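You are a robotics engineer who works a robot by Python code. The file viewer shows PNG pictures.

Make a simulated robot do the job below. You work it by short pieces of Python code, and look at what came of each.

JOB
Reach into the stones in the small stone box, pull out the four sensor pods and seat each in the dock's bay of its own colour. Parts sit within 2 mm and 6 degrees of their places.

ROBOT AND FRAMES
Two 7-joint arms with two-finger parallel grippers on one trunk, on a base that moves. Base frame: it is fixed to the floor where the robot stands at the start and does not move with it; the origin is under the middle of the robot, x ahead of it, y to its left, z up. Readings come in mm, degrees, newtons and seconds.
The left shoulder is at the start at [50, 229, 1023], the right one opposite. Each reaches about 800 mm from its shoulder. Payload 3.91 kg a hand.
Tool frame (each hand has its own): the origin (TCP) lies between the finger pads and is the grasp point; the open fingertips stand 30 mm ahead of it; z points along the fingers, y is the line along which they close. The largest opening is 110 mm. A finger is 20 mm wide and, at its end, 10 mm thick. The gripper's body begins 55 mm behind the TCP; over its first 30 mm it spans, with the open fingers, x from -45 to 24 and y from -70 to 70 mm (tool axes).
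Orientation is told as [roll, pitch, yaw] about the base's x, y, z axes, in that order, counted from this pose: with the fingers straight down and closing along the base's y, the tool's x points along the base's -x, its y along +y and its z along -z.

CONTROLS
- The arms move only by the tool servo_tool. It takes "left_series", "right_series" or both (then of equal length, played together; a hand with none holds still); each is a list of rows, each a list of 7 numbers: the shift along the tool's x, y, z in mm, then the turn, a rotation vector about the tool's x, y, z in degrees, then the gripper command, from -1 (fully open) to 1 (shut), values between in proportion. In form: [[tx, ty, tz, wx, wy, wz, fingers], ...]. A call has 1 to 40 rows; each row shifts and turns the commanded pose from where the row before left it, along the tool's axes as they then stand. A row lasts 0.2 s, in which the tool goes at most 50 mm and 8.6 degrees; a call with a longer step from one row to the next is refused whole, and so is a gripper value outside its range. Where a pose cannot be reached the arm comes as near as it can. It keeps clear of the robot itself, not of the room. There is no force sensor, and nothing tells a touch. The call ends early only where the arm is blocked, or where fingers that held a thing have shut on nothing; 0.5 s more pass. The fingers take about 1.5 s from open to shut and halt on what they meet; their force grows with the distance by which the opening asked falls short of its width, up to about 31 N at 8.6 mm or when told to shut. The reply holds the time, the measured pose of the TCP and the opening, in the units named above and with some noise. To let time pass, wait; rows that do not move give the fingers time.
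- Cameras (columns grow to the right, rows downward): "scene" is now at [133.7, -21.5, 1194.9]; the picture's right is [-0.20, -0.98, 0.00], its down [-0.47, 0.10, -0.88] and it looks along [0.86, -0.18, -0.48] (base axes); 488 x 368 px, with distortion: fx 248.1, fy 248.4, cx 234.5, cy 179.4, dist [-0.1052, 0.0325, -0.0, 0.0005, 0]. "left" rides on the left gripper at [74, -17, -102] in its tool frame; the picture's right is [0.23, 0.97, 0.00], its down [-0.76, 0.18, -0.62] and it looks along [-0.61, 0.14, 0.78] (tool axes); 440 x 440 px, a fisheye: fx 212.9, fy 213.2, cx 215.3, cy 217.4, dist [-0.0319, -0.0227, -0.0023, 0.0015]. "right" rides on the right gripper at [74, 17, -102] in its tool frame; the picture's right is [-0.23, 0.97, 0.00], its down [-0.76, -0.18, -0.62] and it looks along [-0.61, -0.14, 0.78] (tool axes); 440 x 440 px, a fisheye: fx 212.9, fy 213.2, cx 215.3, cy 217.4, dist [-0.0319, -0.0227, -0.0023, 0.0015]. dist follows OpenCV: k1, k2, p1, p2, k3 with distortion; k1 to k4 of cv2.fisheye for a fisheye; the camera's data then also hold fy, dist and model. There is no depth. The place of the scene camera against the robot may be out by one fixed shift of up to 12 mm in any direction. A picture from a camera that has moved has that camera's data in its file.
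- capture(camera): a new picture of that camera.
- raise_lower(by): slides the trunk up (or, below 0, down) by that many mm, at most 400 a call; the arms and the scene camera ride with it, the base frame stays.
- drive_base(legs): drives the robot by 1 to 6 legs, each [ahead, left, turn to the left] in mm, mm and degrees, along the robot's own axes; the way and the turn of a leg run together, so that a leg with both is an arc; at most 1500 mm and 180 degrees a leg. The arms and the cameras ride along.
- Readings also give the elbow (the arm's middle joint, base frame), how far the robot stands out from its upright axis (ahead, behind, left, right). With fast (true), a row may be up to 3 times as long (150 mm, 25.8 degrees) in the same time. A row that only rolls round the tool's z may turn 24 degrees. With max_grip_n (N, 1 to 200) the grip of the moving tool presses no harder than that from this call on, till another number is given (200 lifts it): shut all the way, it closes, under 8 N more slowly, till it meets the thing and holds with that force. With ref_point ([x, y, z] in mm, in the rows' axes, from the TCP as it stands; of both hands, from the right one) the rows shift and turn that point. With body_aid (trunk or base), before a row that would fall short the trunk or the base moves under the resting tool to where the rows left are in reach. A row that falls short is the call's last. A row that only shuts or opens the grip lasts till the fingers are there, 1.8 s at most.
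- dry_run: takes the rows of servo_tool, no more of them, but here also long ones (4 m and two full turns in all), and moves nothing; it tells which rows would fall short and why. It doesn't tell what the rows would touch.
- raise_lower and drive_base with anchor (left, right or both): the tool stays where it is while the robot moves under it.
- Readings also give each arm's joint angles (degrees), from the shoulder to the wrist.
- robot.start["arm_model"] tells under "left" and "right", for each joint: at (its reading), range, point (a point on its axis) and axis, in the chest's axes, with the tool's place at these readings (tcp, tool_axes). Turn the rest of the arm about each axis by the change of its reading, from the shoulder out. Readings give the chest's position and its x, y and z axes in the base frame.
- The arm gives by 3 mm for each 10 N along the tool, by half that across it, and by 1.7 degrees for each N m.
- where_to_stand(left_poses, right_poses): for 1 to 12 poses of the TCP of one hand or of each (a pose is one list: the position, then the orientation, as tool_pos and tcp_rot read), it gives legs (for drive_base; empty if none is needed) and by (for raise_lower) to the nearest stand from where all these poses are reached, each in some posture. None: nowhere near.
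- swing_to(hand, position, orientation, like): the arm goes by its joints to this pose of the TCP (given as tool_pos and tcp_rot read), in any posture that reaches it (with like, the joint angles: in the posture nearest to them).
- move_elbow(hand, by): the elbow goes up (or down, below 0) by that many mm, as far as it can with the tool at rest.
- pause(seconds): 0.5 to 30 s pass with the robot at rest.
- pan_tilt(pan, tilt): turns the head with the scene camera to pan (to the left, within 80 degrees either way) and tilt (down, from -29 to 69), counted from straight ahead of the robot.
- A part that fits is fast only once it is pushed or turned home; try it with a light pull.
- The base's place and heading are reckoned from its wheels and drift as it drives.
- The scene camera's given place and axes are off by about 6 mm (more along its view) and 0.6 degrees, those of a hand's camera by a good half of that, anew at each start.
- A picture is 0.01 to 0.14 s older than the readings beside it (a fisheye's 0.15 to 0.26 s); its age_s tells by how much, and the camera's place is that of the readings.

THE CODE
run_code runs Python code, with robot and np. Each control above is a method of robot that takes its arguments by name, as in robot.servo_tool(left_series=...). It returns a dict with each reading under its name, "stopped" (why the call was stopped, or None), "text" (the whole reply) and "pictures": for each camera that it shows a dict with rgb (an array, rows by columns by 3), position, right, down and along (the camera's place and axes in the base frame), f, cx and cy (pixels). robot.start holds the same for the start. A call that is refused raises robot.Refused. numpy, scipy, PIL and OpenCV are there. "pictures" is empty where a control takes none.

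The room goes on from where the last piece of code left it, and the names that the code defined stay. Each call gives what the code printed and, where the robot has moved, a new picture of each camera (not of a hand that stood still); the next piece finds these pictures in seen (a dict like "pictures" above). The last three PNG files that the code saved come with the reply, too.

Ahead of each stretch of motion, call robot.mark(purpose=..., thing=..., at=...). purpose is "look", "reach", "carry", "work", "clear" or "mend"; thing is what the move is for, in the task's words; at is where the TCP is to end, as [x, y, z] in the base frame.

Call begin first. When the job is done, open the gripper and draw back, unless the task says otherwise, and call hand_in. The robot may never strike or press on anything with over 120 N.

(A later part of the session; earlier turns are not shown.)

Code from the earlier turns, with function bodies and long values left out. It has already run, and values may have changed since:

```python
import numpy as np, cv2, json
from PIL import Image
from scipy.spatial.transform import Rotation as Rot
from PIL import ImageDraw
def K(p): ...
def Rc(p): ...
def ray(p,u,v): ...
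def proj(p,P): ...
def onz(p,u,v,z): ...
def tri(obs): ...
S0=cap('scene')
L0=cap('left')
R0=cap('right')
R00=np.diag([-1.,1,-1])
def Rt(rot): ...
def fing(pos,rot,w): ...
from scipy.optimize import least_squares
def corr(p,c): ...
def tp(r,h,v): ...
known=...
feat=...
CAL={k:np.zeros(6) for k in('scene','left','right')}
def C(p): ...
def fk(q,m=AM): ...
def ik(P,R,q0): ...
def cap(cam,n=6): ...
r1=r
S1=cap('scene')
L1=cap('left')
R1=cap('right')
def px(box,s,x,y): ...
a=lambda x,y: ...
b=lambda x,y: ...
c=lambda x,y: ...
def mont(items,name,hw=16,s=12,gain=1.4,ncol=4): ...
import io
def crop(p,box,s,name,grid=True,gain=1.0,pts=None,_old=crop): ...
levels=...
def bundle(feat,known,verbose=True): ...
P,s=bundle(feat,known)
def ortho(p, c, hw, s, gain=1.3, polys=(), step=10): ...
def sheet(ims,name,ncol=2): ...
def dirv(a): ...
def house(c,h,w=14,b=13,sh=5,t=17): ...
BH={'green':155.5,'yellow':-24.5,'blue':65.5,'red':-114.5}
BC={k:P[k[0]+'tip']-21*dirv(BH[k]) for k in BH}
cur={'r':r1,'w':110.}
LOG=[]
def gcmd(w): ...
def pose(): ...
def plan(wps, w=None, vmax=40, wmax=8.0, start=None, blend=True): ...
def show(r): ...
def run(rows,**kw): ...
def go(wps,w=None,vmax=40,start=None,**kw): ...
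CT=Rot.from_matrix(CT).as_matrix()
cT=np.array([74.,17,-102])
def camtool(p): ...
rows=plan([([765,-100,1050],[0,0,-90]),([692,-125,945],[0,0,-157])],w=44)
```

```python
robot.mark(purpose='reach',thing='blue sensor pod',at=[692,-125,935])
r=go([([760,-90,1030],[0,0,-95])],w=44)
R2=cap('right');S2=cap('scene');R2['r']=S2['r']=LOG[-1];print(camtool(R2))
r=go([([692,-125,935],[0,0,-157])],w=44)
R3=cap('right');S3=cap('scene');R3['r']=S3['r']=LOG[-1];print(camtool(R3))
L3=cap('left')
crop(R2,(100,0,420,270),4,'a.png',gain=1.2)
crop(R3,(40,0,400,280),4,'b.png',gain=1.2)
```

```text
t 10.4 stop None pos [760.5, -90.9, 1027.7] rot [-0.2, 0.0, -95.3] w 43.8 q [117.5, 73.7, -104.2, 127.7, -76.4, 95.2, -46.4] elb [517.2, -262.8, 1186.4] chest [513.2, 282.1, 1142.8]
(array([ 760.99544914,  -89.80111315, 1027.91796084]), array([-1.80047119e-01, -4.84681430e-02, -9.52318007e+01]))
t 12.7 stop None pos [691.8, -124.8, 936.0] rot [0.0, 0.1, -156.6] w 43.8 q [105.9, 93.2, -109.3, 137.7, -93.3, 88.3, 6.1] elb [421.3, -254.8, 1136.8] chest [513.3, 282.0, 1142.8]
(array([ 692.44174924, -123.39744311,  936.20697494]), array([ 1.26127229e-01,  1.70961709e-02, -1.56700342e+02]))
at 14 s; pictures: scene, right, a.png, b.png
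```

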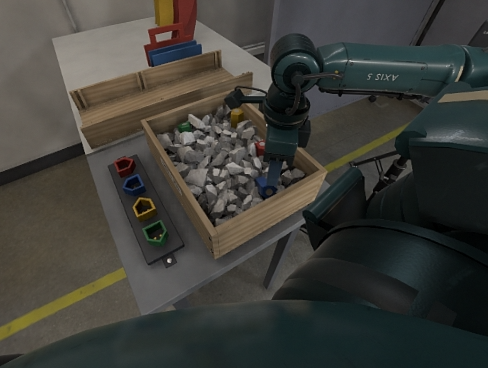

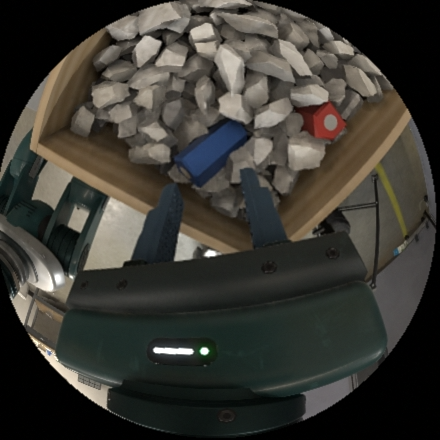

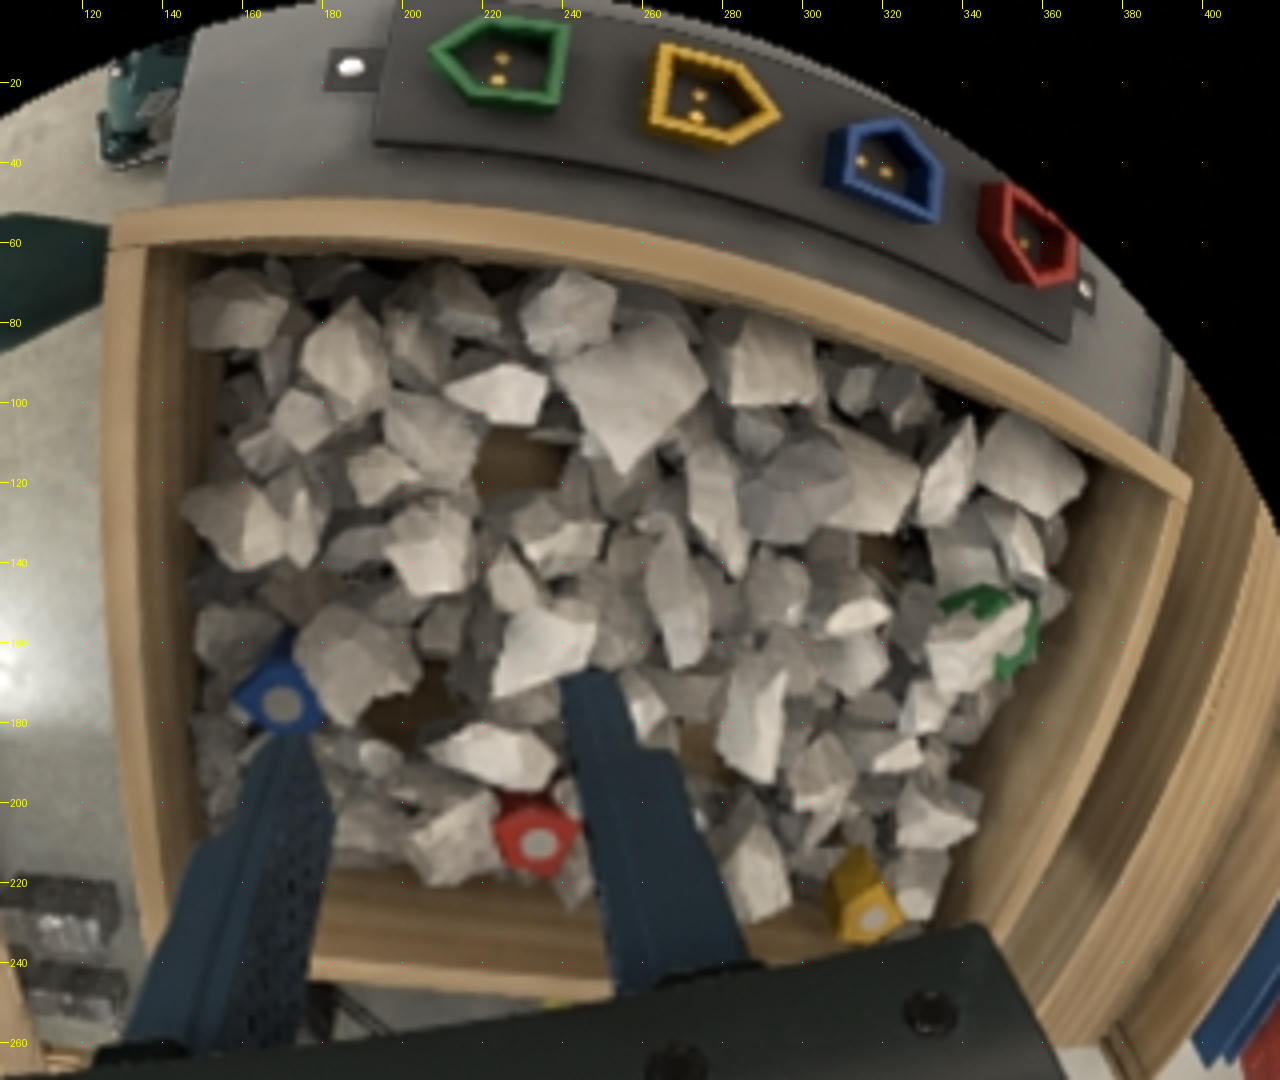

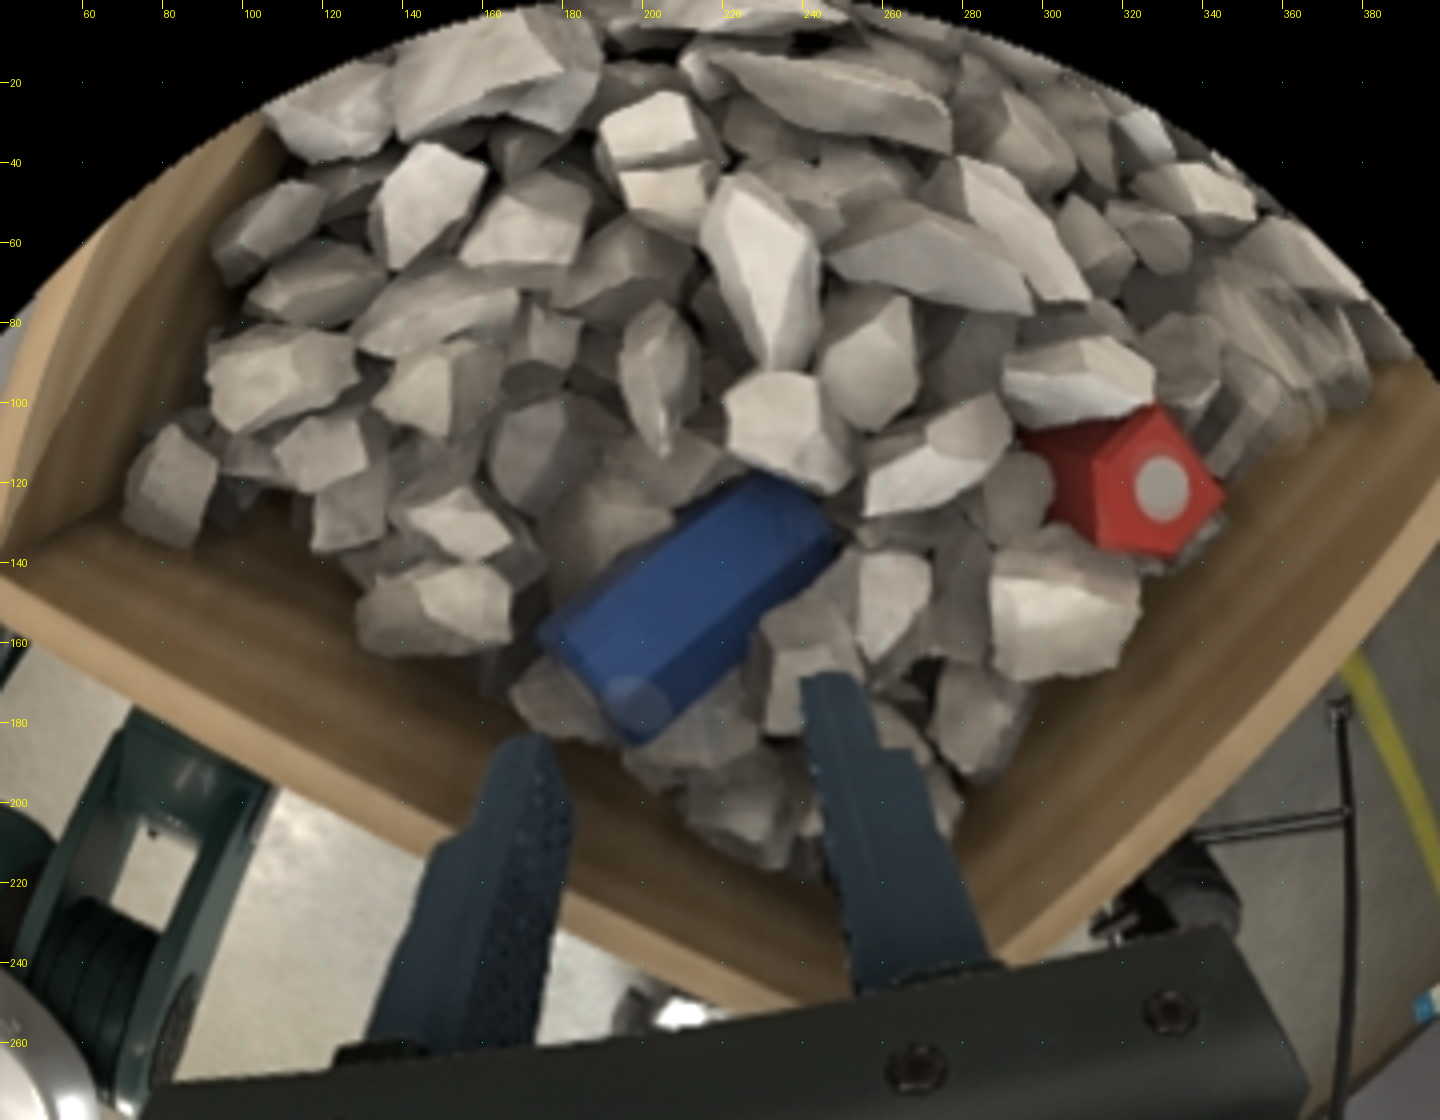

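```python
R4=cap('right');S4=cap('scene');L4=cap('left');R4['r']=LOG[-1]
sheet([crop(p,(105,80,335,275),4,'/tmp/t.png',gain=1.5) for p in (S1,S2,S3,S4)],'a.png')
sheet([crop(p,(20,15,200,175),5,'/tmp/t.png',gain=1.5) for p in (L1,L4)],'b.png')
crop(R4,(20,0,420,280),4,'c.png',gain=1.2,pts=proj(C(R4),np.array([P[k] for k in('biNL','biNR','red','blue')])))
print(camtool(R4))
```

```text
(array([ 692.52462842, -123.41077918,  936.24830481]), array([ 1.24986105e-01,  1.01343455e-02, -1.56655823e+02]))
at 15 s; pictures: a.png, b.png, c.png
```

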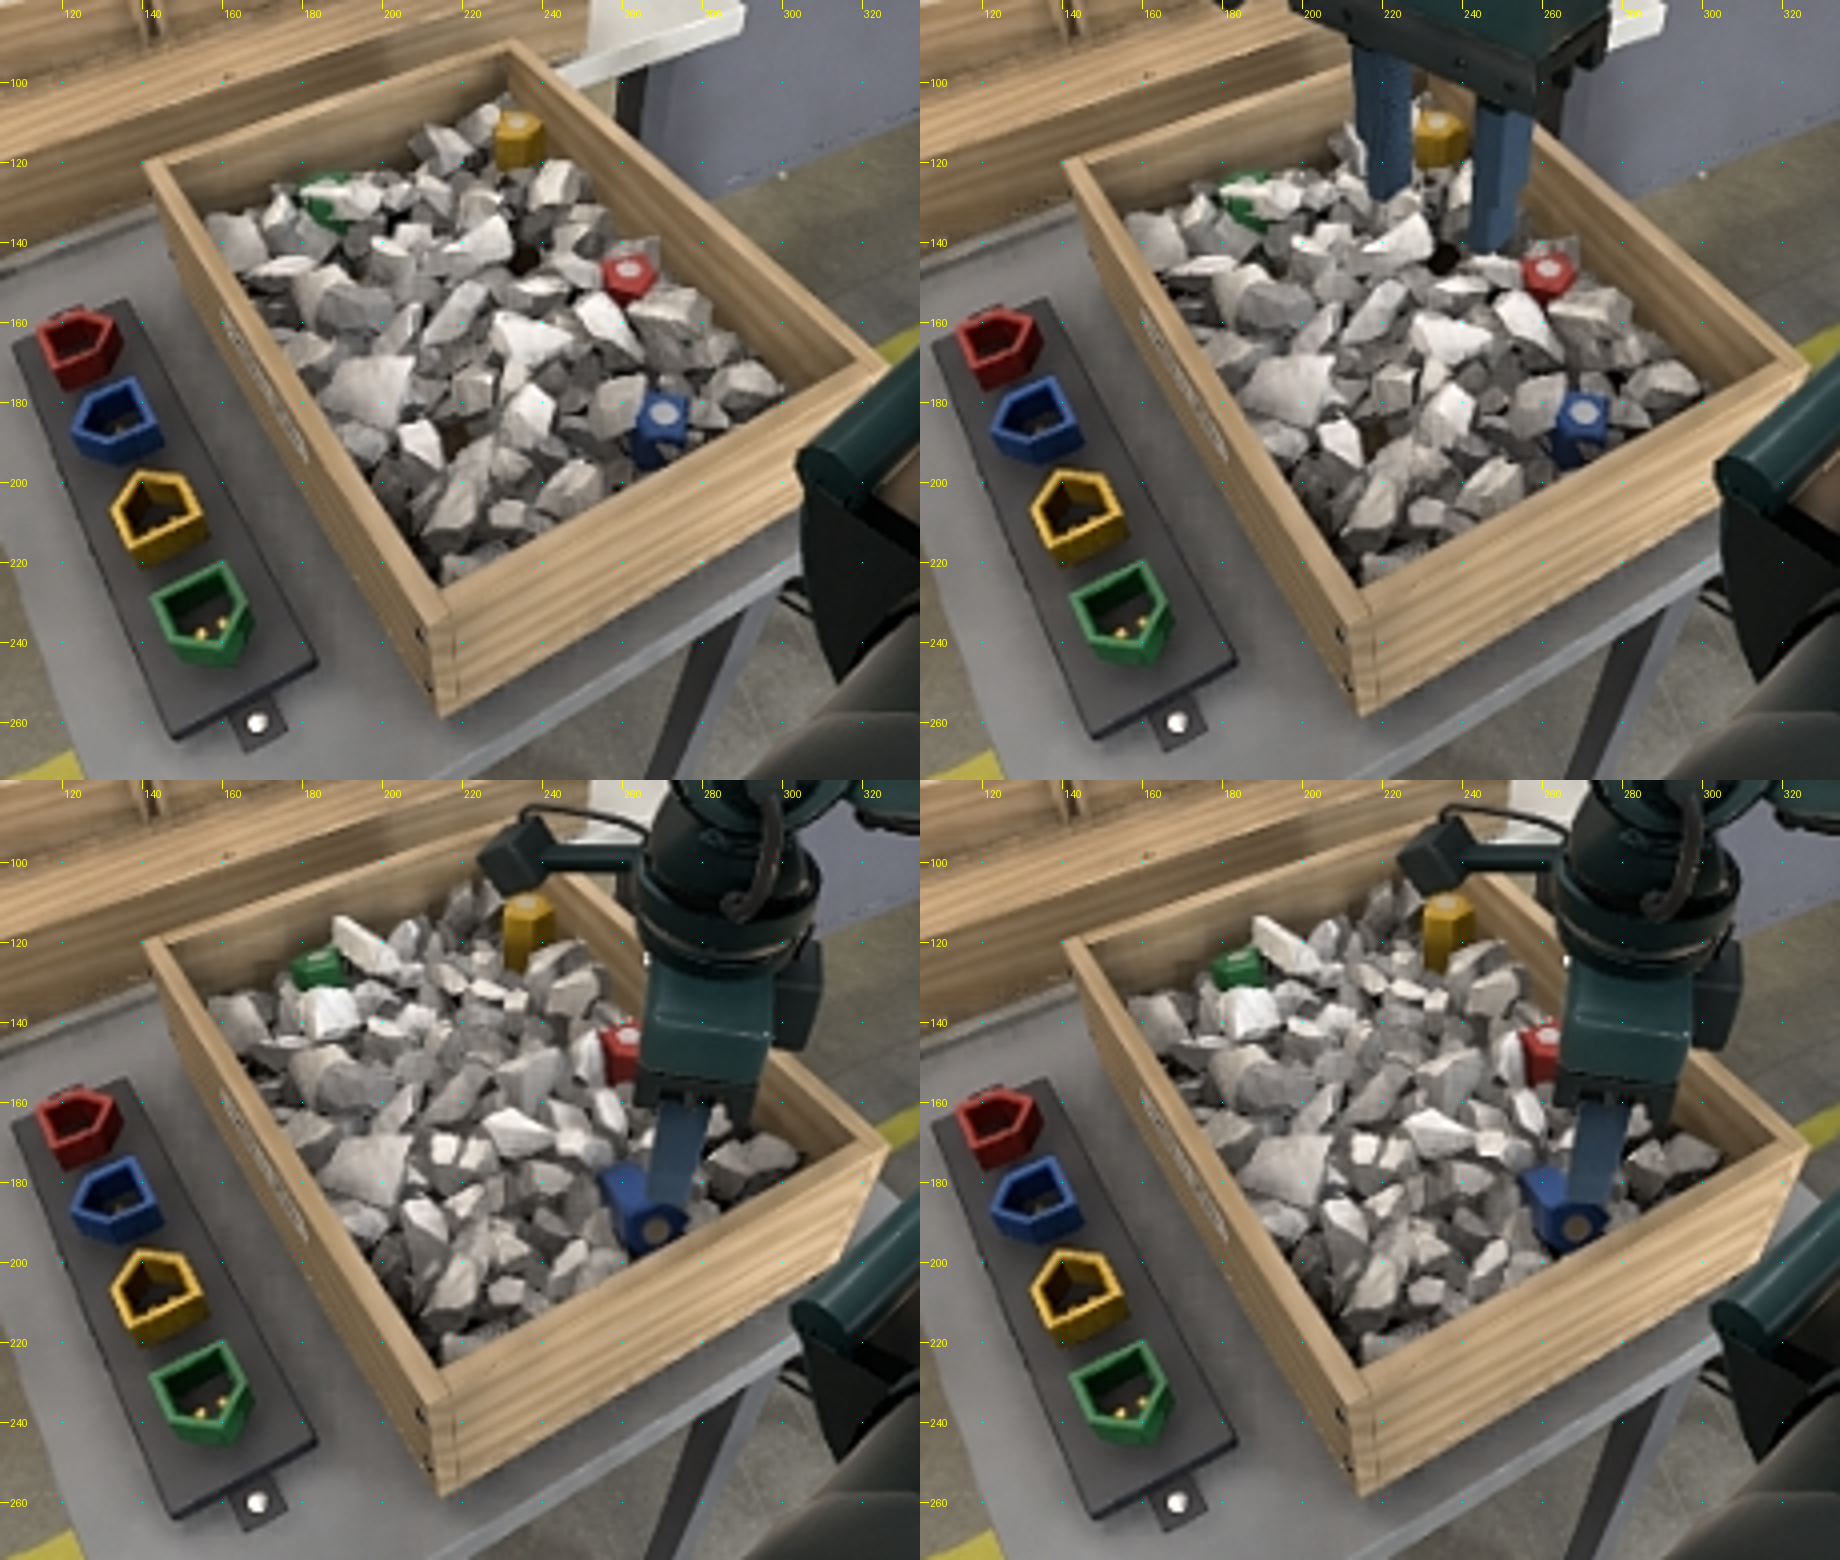

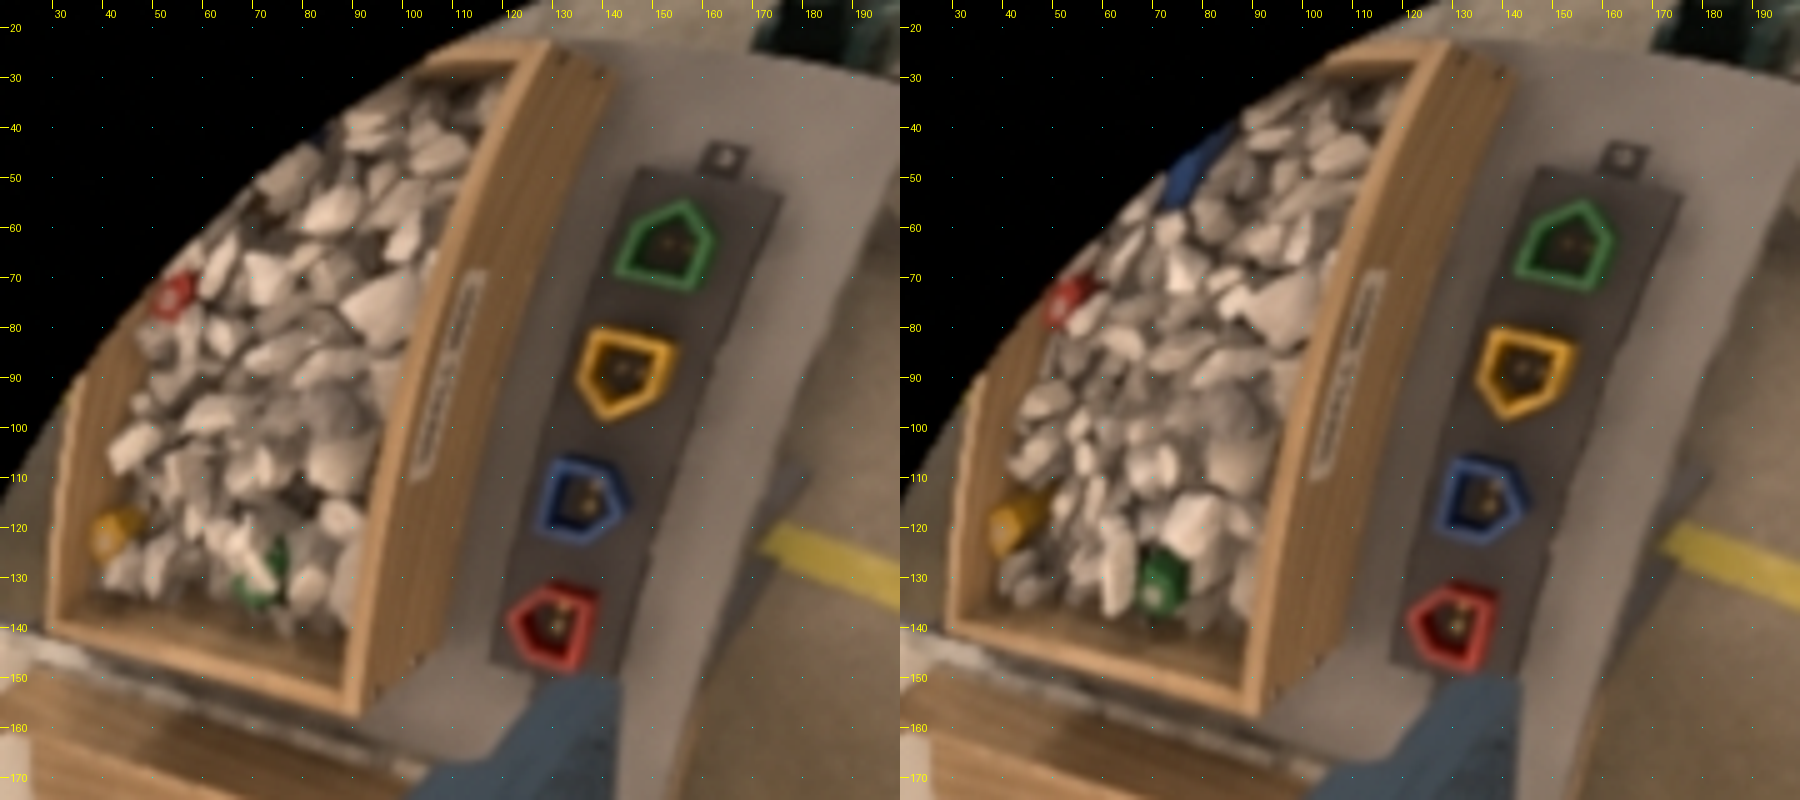

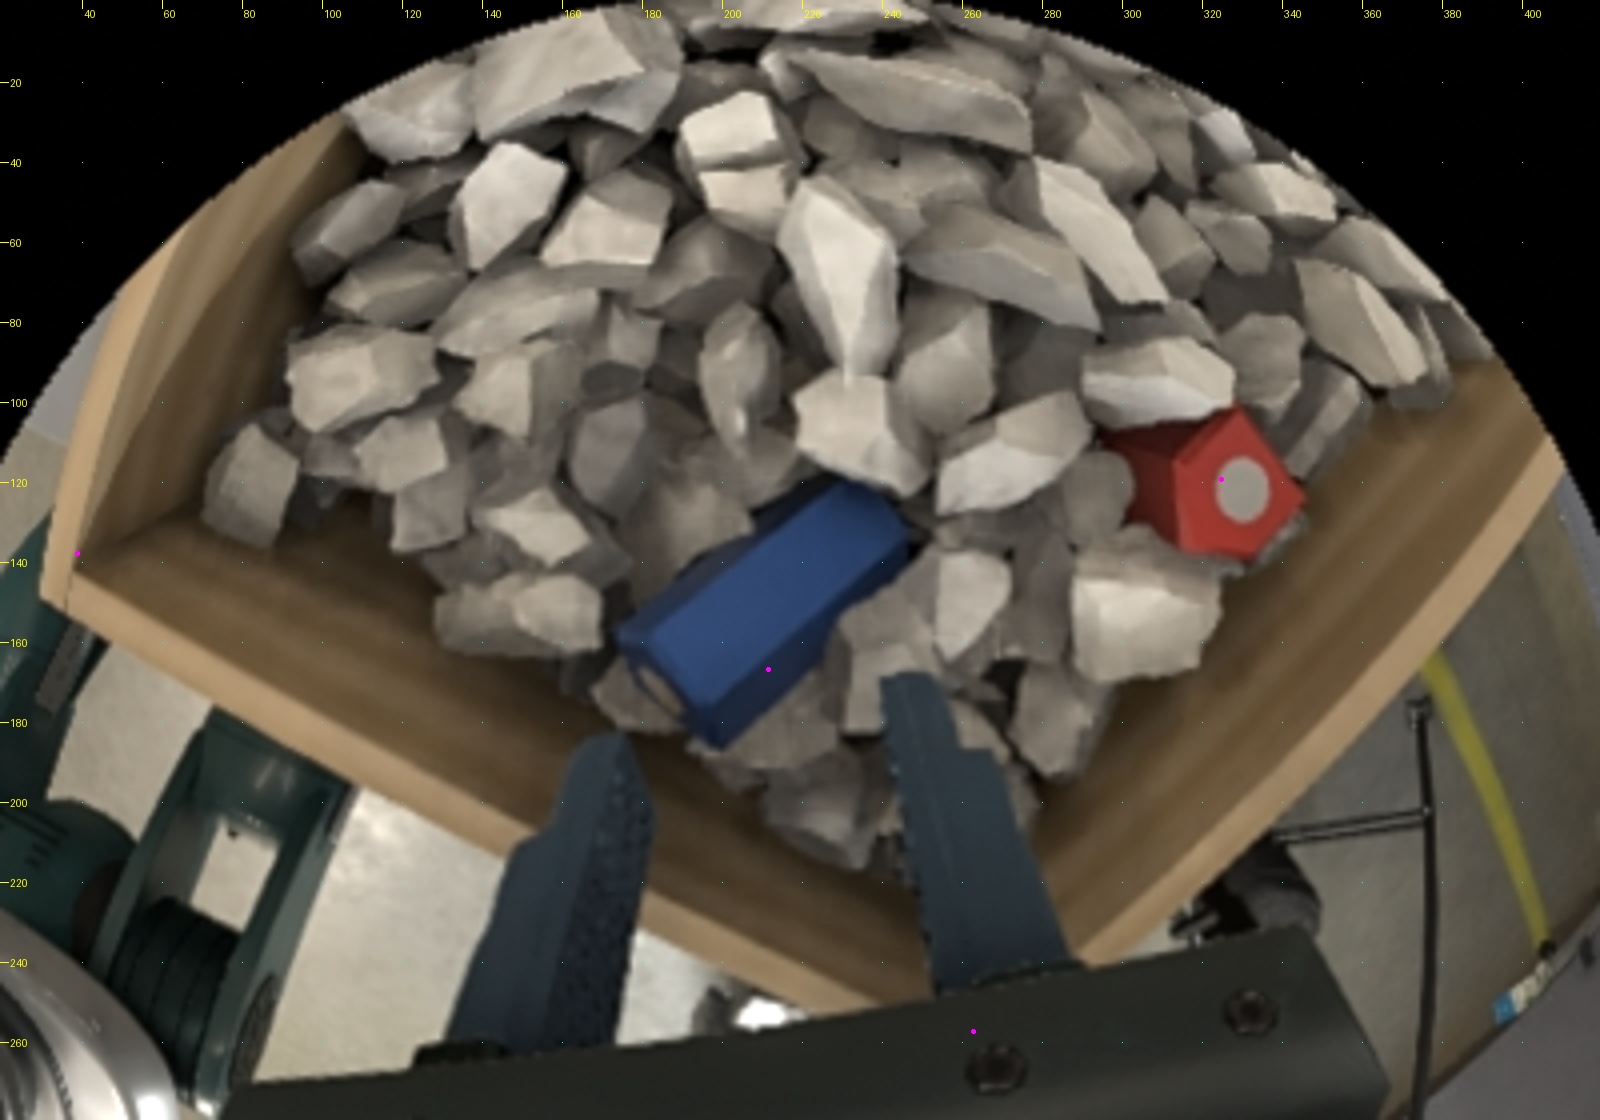

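```python
def blob(p,u,v,r=2.5):
    g=p['rgb'].astype(float).sum(2)
    for i in range(5):
        yy,xx=np.mgrid[int(v)-6:int(v)+7,int(u)-6:int(u)+7];m=np.clip(r+.5-np.hypot(xx-u,yy-v),0,1)
        G=g[yy,xx];w=np.clip(G-(G[m>0].max()*.4+G[m>0].min()*.6),0,None)*m;u=(w*xx).sum()/w.sum();v=(w*yy).sum()/w.sum()
    return p,u,v
d=lambda x,y:(R2,*px((100,0),4,x,y)); e=lambda x,y:(R4,*px((20,0),4,x,y))
for k,o in {'screwN':d(351,66),'gp1':d(503,58),'gp2':d(498,79),'yp1':d(700,95),'yp2':d(697,116),'plNR':d(373,141),'plFR':d(1068,341),'biNL':d(147,247),'biFL':d(1171,499),'gtip':d(434,52),'ytip':d(775,116),'red':d(539,844),'blue':d(282,704),'yellow':d(874,919)}.items(): feat[k].append(o)
feat['biNL'].append(e(73,571))
feat['screwF']=[c(1220,1019),d(1085,288)];feat['bp1']=[c(1242,732),d(862,161)];feat['bp2']=[c(1242,761),d(886,172)];feat['rp2']=[c(1232,932),d(1024,243)]
for k in ['screwN','screwF','gp1','gp2','yp1','yp2','bp1','bp2','rp2']: feat[k]=[blob(*o,r=2) for o in feat[k]]
levels[1]+=['bp1','bp2','rp2'];levels.append(['screwN','screwF'])
# fingertips in the frame that goes with the camera's own reading
pos0,e0=camtool(R0);pos4,e4=camtool(R4)
known[4:8]=[(R0,pos0+Rt(e0)@np.array(v,float),u,w) for v,u,w in [([10,-55,30],135.3,192.6),([-10,-55,30],145.6,212.5),([10,55,30],285,161.3),([-10,55,30],287,185)]]
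P,s=bundle(feat,known)
for k in list(feat)[8:]: print(k,P[k].round(1),[(proj(C(p),P[k])-[u,v]).round(1).tolist() for p,u,v in feat[k]])
R5=cap('right');S5=cap('scene');L5=cap('left')
crop(R5,(150,100,280,215),10,'a.png',gain=2,pts=proj(C(R5),fing(pos4,e4,44)))
crop(S5,(245,160,295,205),22,'b.png',gain=2.2,pts=proj(C(S5),fing(pos4,e4,44)))
```

```text
scene [ 6.48 -1.33  8.   -0.78  0.87 -0.84]
left [-3.84  2.91 11.62 -0.19 -0.49 -0.  ]
right [ 3.66 -2.64  0.9  -0.3   0.24 -0.01]
scene0 [ 6.63 -1.23  3.79 -0.8   0.79 -0.84]
rms 0.97 max 3.8
screwN [785.3 103.3 796.3] [[0.2, -0.1], [0.1, 0.2], [0.3, -0.2], [0.0, 0.1]]
gp1 [838.4  85.5 800.5] [[0.0, 0.9], [-1.0, -0.2], [0.1, -0.0], [0.3, -0.1]]
gp2 [832.8  74.4 800.6] [[0.1, 0.9], [1.2, 0.6], [-0.2, -0.1], [0.2, 0.4]]
yp1 [904.9  55.1 800.4] [[-1.3, 0.2], [0.0, -0.0], [-0.1, -0.3]]
yp2 [899.8  43.8 800.5] [[1.3, 0.6], [-0.2, -0.1], [-0.1, 0.1]]
plNL [812.2 132.3 804.2] [[-0.6, 0.2], [-0.2, -0.3], [-0.4, 0.2]]
plNR [780.5  60.2 804.1] [[-0.1, -1.0], [0.4, -0.2], [0.3, 0.2], [-0.3, 0.4]]
plFL [1085.6    7.6  804.2] [[-0.1, -0.0], [-0.1, -0.0]]
plFR [1053.3  -64.3  804.2] [[0.1, 0.0], [0.4, -0.0], [0.1, 0.2], [-0.2, 0.2]]
biNL [717.9  34.2 899.6] [[-0.5, -0.1], [-1.1, -0.4], [0.2, -0.6], [-0.6, 0.0], [0.8, -0.5]]
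biNR [ 615.7 -190.   899.5] [[-0.2, -0.0], [-0.2, -0.1]]
biFL [1025.3 -107.2  899.5] [[0.9, -0.0], [-0.5, -0.1], [0.0, 0.4], [0.2, -1.2]]
biFR [ 923.3 -329.2  899.5] [[-0.2, -0.3], [-0.1, -0.3]]
boFL [1040.4 -100.2  899.5] [[0.1, -0.1], [-0.0, 0.1], [0.1, -0.1]]
red [ 756.5 -206.9  875.4] [[0.2, -0.0], [0.0, -0.0], [0.2, -0.3], [0.2, 0.1]]
blue [ 689.5 -123.5  873.5] [[0.0, -0.0], [0.2, -0.6], [0.2, 0.2]]
yellow [ 889.5 -293.9  873.8] [[0.1, 0.1], [-0.2, -0.1], [0.2, -0.1]]
gtip [813.3  88.3 827. ] [[0.4, -0.6], [0.3, 0.1], [0.0, 0.2], [-0.2, -0.3]]
ytip [921.3  38.5 827.1] [[-0.1, 0.3], [-0.0, 0.2], [-0.6, 0.1], [-0.0, -0.1]]
btip [975.1  39.9 827.1] [[-0.1, 0.6], [-0.6, 0.9], [-0.1, -0.2]]
rtip [1022.1  -33.   827. ] [[0.1, -0.3], [0.7, -0.4], [0.0, 0.2]]
screwF [1081.6  -35.7  796.3] [[-0.3, 0.1], [0.1, -0.2]]
bp1 [964.4  21.  800.5] [[-0.1, 0.2], [-0.1, -0.1]]
bp2 [975.2  15.8 800.5] [[-0.1, 0.0], [0.0, -0.1]]
rp2 [1040.4  -16.   800.5] [[-0.7, -0.0], [0.3, -0.4]]
at 15 s; pictures: a.png, b.png
```

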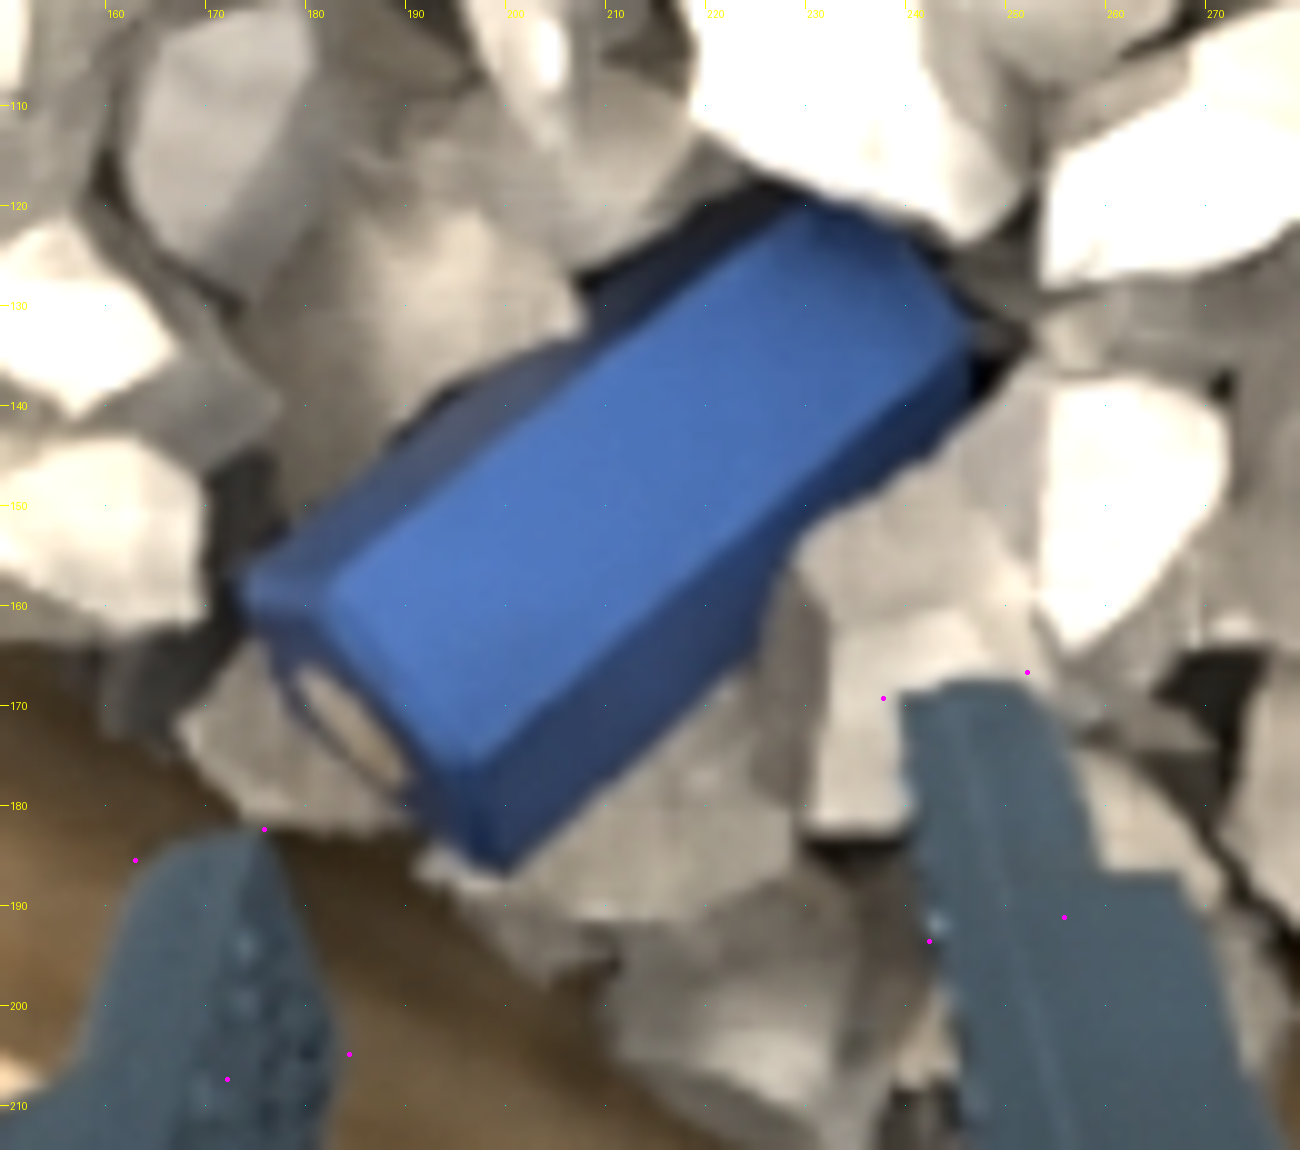

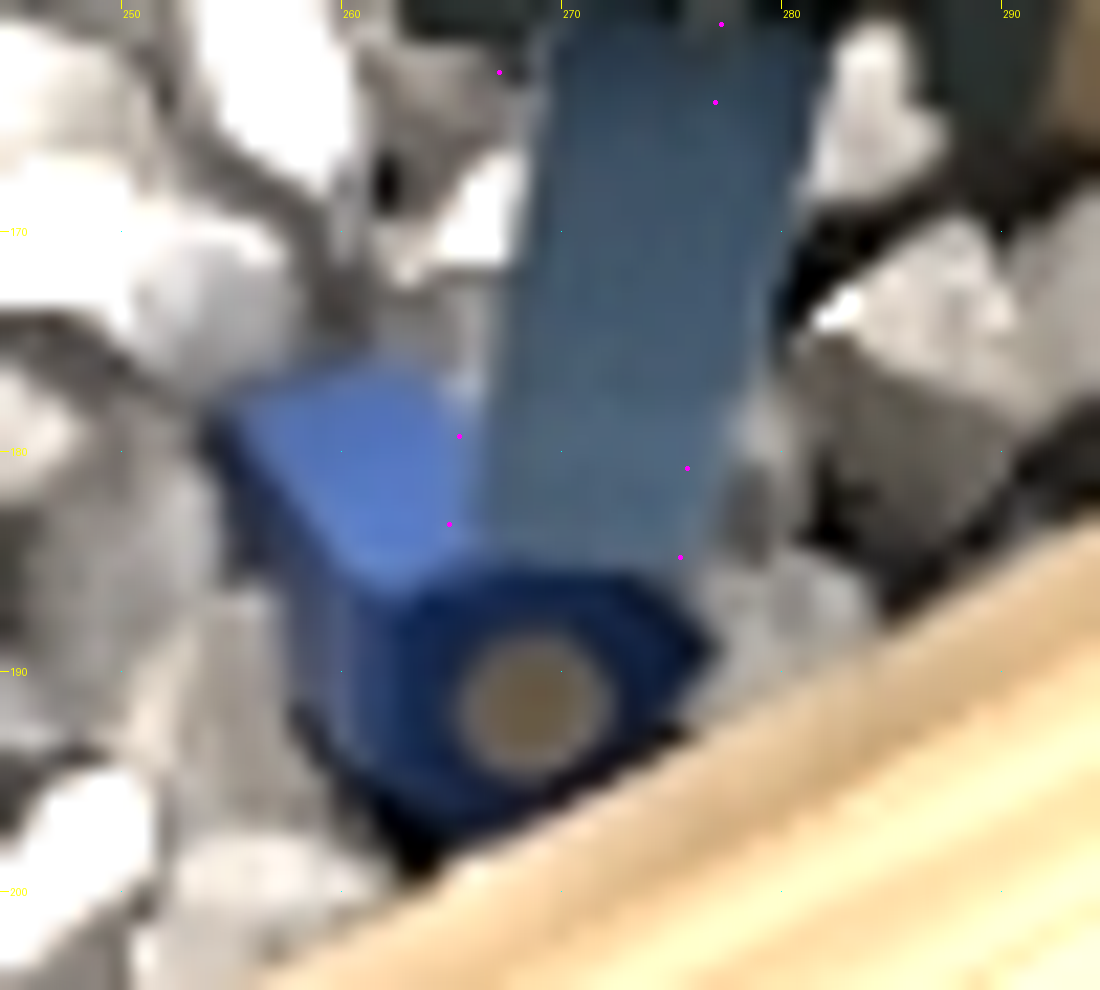

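```python
for k in ['gp1','gp2','yp1','yp2']: feat[k]=[o for o in feat[k] if o[0] is not L1 and o[0] is not S1]
P,s=bundle(feat,known)
for k in list(feat)[8:]: print(k,P[k].round(1),[(proj(C(p),P[k])-[u,v]).round(1).tolist() for p,u,v in feat[k]])
crop(R5,(275,75,375,170),12,'a.png',gain=1.5)
sheet([crop(S5,(250,130,280,160),16,'/tmp/t.png',gain=1.6),crop(S5,(218,100,248,130),16,'/tmp/t.png',gain=1.6),crop(S5,(170,112,200,142),16,'/tmp/t.png',gain=1.6),crop(L5,(38,60,68,90),16,'/tmp/t.png',gain=1.6),crop(L5,(28,106,58,136),16,'/tmp/t.png',gain=1.6),crop(L5,(56,118,86,148),16,'/tmp/t.png',gain=1.6)],'b.png',3)
```

```text
scene [ 6.2  -2.51  9.14 -0.79  0.85 -0.83]
left [-3.77  3.35 11.75 -0.02 -0.51 -0.09]
right [ 3.33 -2.43  0.53 -0.29  0.3  -0.03]
scene0 [ 6.62 -1.27  3.78 -0.81  0.8  -0.85]
rms 0.82 max 3.3
screwN [785.1 102.8 799.1] [[0.3, -0.0], [-0.0, 0.4], [0.3, -0.1], [-0.0, -0.0]]
gp1 [837.8  85.7 800.8] [[-0.0, -0.2], [0.1, -0.0]]
gp2 [832.7  75.2 800.8] [[0.1, -0.2], [0.1, 0.1]]
yp1 [904.8  54.9 800.8] [[-0.1, 0.0], [0.0, -0.1]]
yp2 [900.   44.4 800.8] [[-0.0, -0.0], [0.0, -0.0]]
plNL [811.6 131.8 807.1] [[-0.5, 0.4], [-0.3, -0.2], [-0.4, 0.2]]
plNR [780.2  60.  807. ] [[-0.1, -0.9], [0.3, -0.0], [0.4, 0.3], [-0.5, 0.3]]
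plFL [1083.6    7.8  807.1] [[-0.1, 0.0], [-0.2, -0.0]]
plFR [1051.5  -63.6  807.1] [[0.0, 0.1], [0.3, -0.0], [0.1, 0.1], [-0.1, 0.3]]
biNL [718.2  33.8 901.2] [[-0.4, -0.0], [-1.2, -0.2], [0.2, -0.3], [-0.4, 0.1], [0.4, -0.3]]
biNR [ 616.5 -189.4  901.2] [[-0.1, -0.0], [-0.1, -0.0]]
biFL [1024.3 -106.6  901.1] [[0.9, 0.1], [-0.5, -0.1], [-0.0, 0.4], [0.3, -1.1]]
biFR [ 922.9 -328.1  901.1] [[-0.1, -0.3], [-0.0, -0.3]]
boFL [1039.3  -99.6  901.2] [[0.1, -0.0], [-0.1, 0.1], [0.1, -0.1]]
red [ 756.7 -205.8  877.4] [[0.2, -0.0], [0.2, 0.0], [0.3, -0.2], [0.2, 0.2]]
blue [ 690.  -122.8  875.5] [[0.0, -0.0], [0.4, -0.5], [0.2, 0.3]]
yellow [ 889.2 -292.5  875.6] [[0.1, 0.1], [-0.1, -0.1], [0.2, 0.0]]
gtip [812.9  88.  829.4] [[0.4, -0.4], [0.2, 0.3], [0.0, 0.3], [-0.3, -0.4]]
ytip [920.4  38.5 829.5] [[-0.1, 0.4], [-0.1, 0.2], [-0.6, 0.1], [-0.0, -0.2]]
btip [973.8  40.  829.5] [[-0.2, 0.7], [-0.7, 1.0], [-0.1, -0.3]]
rtip [1020.7  -32.6  829.4] [[0.1, -0.2], [0.5, -0.3], [-0.0, 0.2]]
screwF [1079.7  -35.1  799.1] [[-0.3, 0.0], [0.1, -0.2]]
bp1 [964.3  21.3 800.8] [[-0.0, 0.2], [-0.1, -0.0]]
bp2 [975.1  16.1 800.8] [[-0.1, 0.0], [0.0, -0.1]]
rp2 [1040.2  -15.8  800.8] [[-0.7, -0.1], [0.2, -0.4]]
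at 15 s; pictures: a.png, b.png
```

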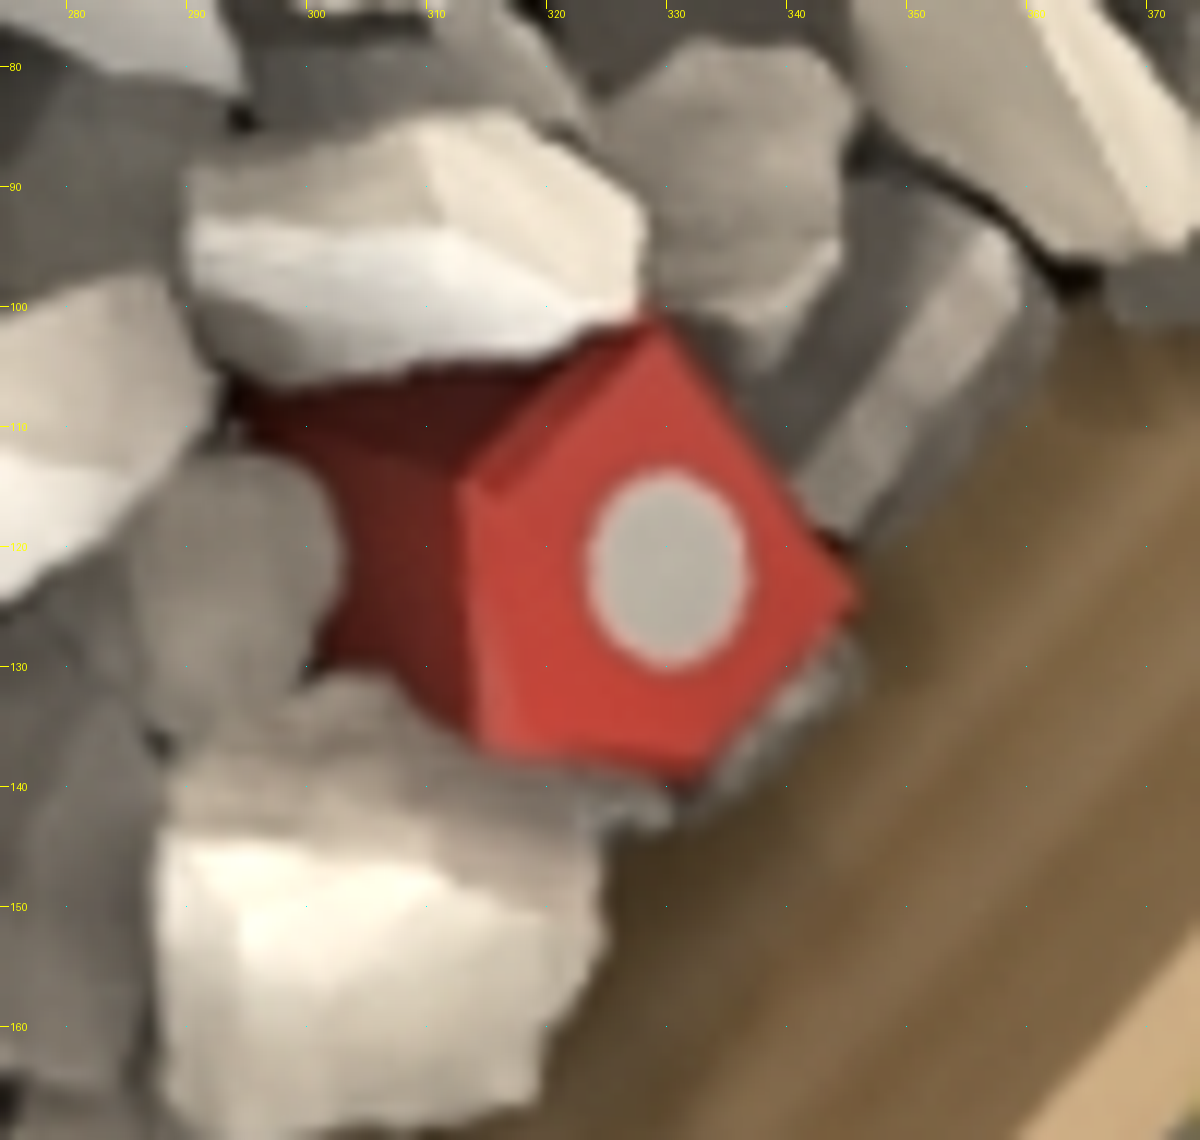

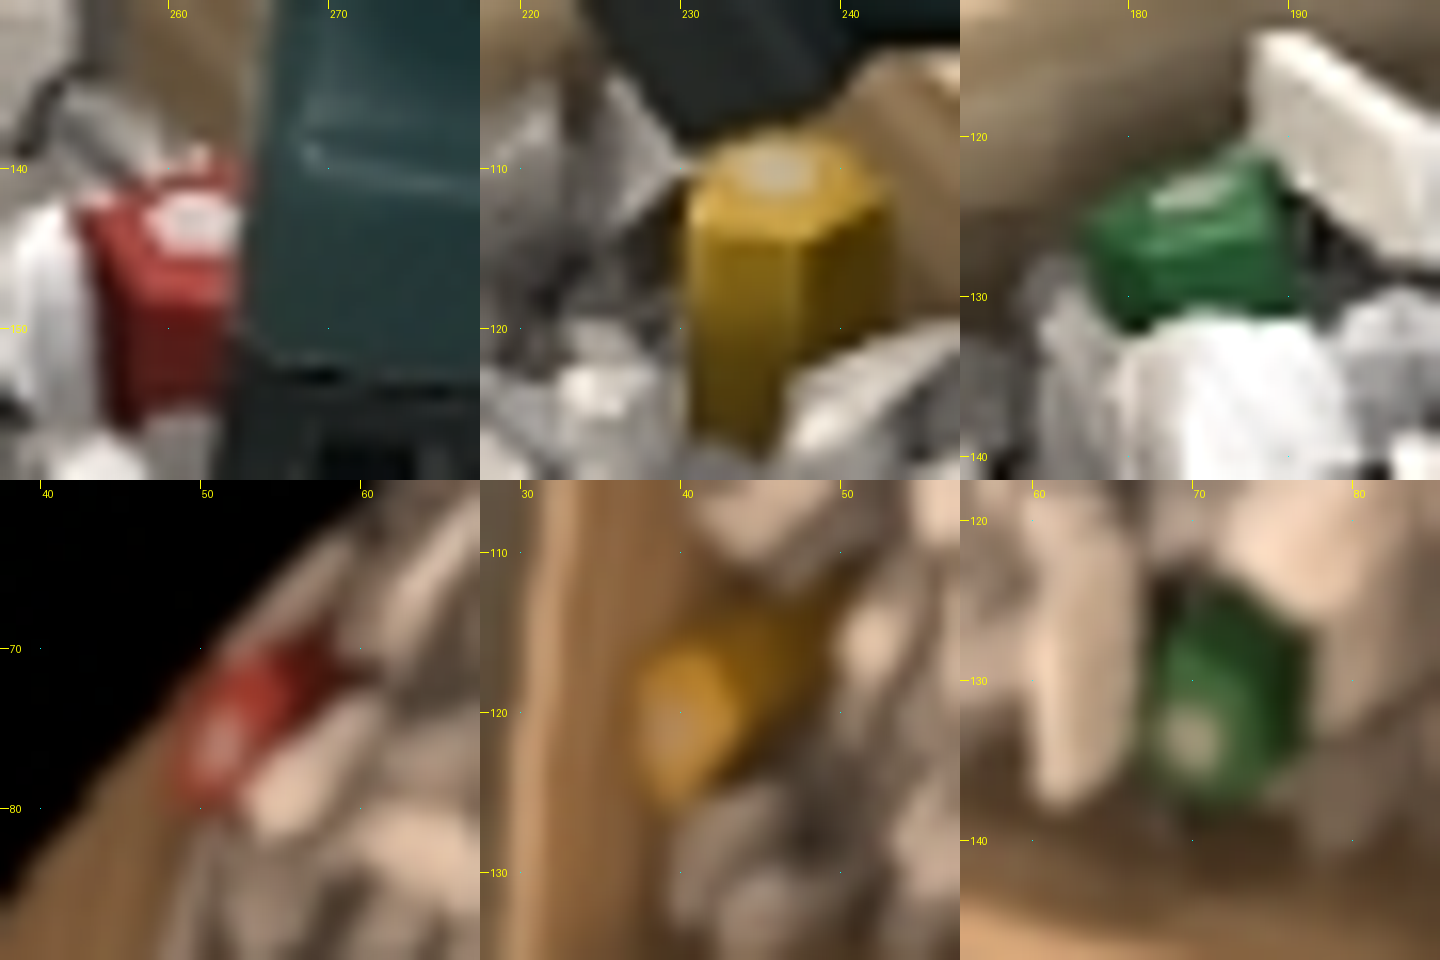

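```python
SH=dict(w=14.,b=11.,sh=6.,t=19.,H=70.,ch=3.)
def podpts(sh):
    w,b,s_,t,H,ch=[sh[k] for k in('w','b','sh','t','H','ch')]
    V={'bl':(-b,w),'sl':(s_,w),'t':(t,0),'sr':(s_,-w),'br':(-b,-w)};D={'d':np.array([0,0,0.])}
    for k,v in V.items(): D[k]=np.array([*v,-ch]);D[k+'_']=np.array([*v,-H+2])
    return D
def podres(x,obs,sh):
    D=podpts(sh);R=Rot.from_rotvec(x[3:6]).as_matrix();r=[]
    for o in obs:
        p,k,u,v=o[:4];wt=o[4] if len(o)>4 else 1
        if '-' in k:
            A,B=[x[:3]+R@D[j] for j in k.split('-')];q=C(p)
            n=np.cross(A-q['position'],B-q['position']);r.append(wt*213*ray(q,u,v)@n/np.linalg.norm(n))
        else: r+=list(wt*(proj(C(p),x[:3]+R@D[k])-[u,v]))
    return r
def desc(x):
    R=Rot.from_rotvec(x[3:6]).as_matrix()
    print('top',x[:3].round(1),'axis',R[:,2].round(3),'tilt',np.degrees(np.arccos(R[2,2])).round(1),'tip',R[:,0].round(3),'head',np.degrees(np.arctan2(R[1,0],R[0,0])).round(1),'side',R[:,1].round(3),'bottom',(x[:3]-SH['H']*R[:,2]).round(1))
def wire(x,n=8):
    D=podpts(SH);R=Rot.from_rotvec(x[3:6]).as_matrix();ks=['bl','sl','t','sr','br'];o=[D['d']]
    for i,k in enumerate(ks):
        for A,B in[(k,ks[i-1]),(k,k+'_'),(k+'_',ks[i-1]+'_')]: o+=list(np.linspace(D[A],D[B],n))
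    return x[:3]+np.array(o)@R.T
def init(top,axis,tip):
    z=np.array(axis,float);z/=np.linalg.norm(z);x=np.array(tip,float);x-=z*(x@z);x/=np.linalg.norm(x)
    return np.r_[top,Rot.from_matrix(np.stack([x,np.cross(z,x),z],1)).as_rotvec()]
ored=[(R5,'br',328.7,100.3),(R5,'bl',346.2,124),(R5,'sr',312.7,114.5),(R5,'sl',331.7,141),(R5,'t',314,138,.5),(R5,'d',330.2,121.9,2),(R5,'sr-sr_',295,107.5),(S5,'d',261.8,143.3),(L5,'d',51,75.7),(S5,'br',254.3,143),(S5,'sr',258,148)]
oblue=[(R5,'t',182.5,158.5),(R5,'sr',195.8,175.3),(R5,'br',199.5,187.3),(R5,'sl',173.3,157.5),(R5,'t_',230.5,119.7),(R5,'sr_',245.8,133),(R5,'d',184.5,172,2),(R5,'br-br_',220,169.3),(R5,'sl-sl_',185,147.3),(S5,'d',268.6,191.6,2),(S5,'br',277.3,189),(S5,'t',262,186.3),(S5,'sl',260,193.7),(S5,'t_',254.5,177.7),(S5,'sr_',262.5,175.5)]
x0=np.r_[init([760,-210,877],[0,0,1],dirv(150)),init([680,-100,880],[-.7,.4,.5],[.5,.2,.8]),list(SH.values())]
def f(x):
    sh=dict(zip(SH,x[12:]));return np.r_[podres(x[:6],ored,sh),podres(x[6:12],oblue,sh),(x[17]-3)*.5]
s=least_squares(f,x0);print(s.fun.round(1));SH=dict(zip(SH,s.x[12:].round(1)));print(SH)
POD={'red':s.x[:6],'blue':s.x[6:12]};desc(POD['red']);desc(POD['blue'])
print('yellow',tri([(C(S5),236,110.3),(C(L5),39,121)]),'green',tri([(C(S5),184.3,123.5),(C(L5),70,133.8)]))
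crop(R5,(150,80,370,215),6,'a.png',gain=1.6,pts=proj(C(R5),np.r_[wire(POD['red']),wire(POD['blue'])]))
```

```text
[ 0.  -0.7  0.1  0.9 -0.   0.9 -0.2 -1.   0.5 -1.2  0.2  0.5  0.2 -0.5
  0.3  0.9 -0.  -1.2 -0.1 -0.1  0.2 -0.7  0.5  0.2  0.1  0.3  0.   0.3
 -0.8  1.6 -0.8 -1.5  1.   0.5  0.7  0.3  0.2 -0.7 -0.2 -0.3 -0.1 -1.1
  0.   0.4  0.9  0.   0.7 -0.6  0.1 -0.5]
{'w': np.float64(14.5), 'b': np.float64(12.6), 'sh': np.float64(8.7), 't': np.float64(18.6), 'H': np.float64(62.9), 'ch': np.float64(1.9)}
top [ 760.1 -208.9  882.1] axis [ 0.029 -0.044  0.999] tilt 3.0 tip [-0.871  0.489  0.047] head 150.7 side [-0.49  -0.871 -0.024] bottom [ 758.3 -206.2  819.3]
top [ 684.1 -102.3  872.2] axis [-0.55   0.615  0.565] tilt 55.6 tip [0.811 0.232 0.537] head 16.0 side [ 0.199  0.754 -0.627] bottom [ 718.7 -141.   836.6]
yellow (array([ 882.2, -292.6,  878.8]), [array([ 0.3, -0.6]), array([ 0.5, -0.2])]) green (array([ 962.3, -172.2,  875.9]), [array([ 0.1, -0.1]), array([ 0.1, -0. ])])
at 15 s; pictures: a.png
```

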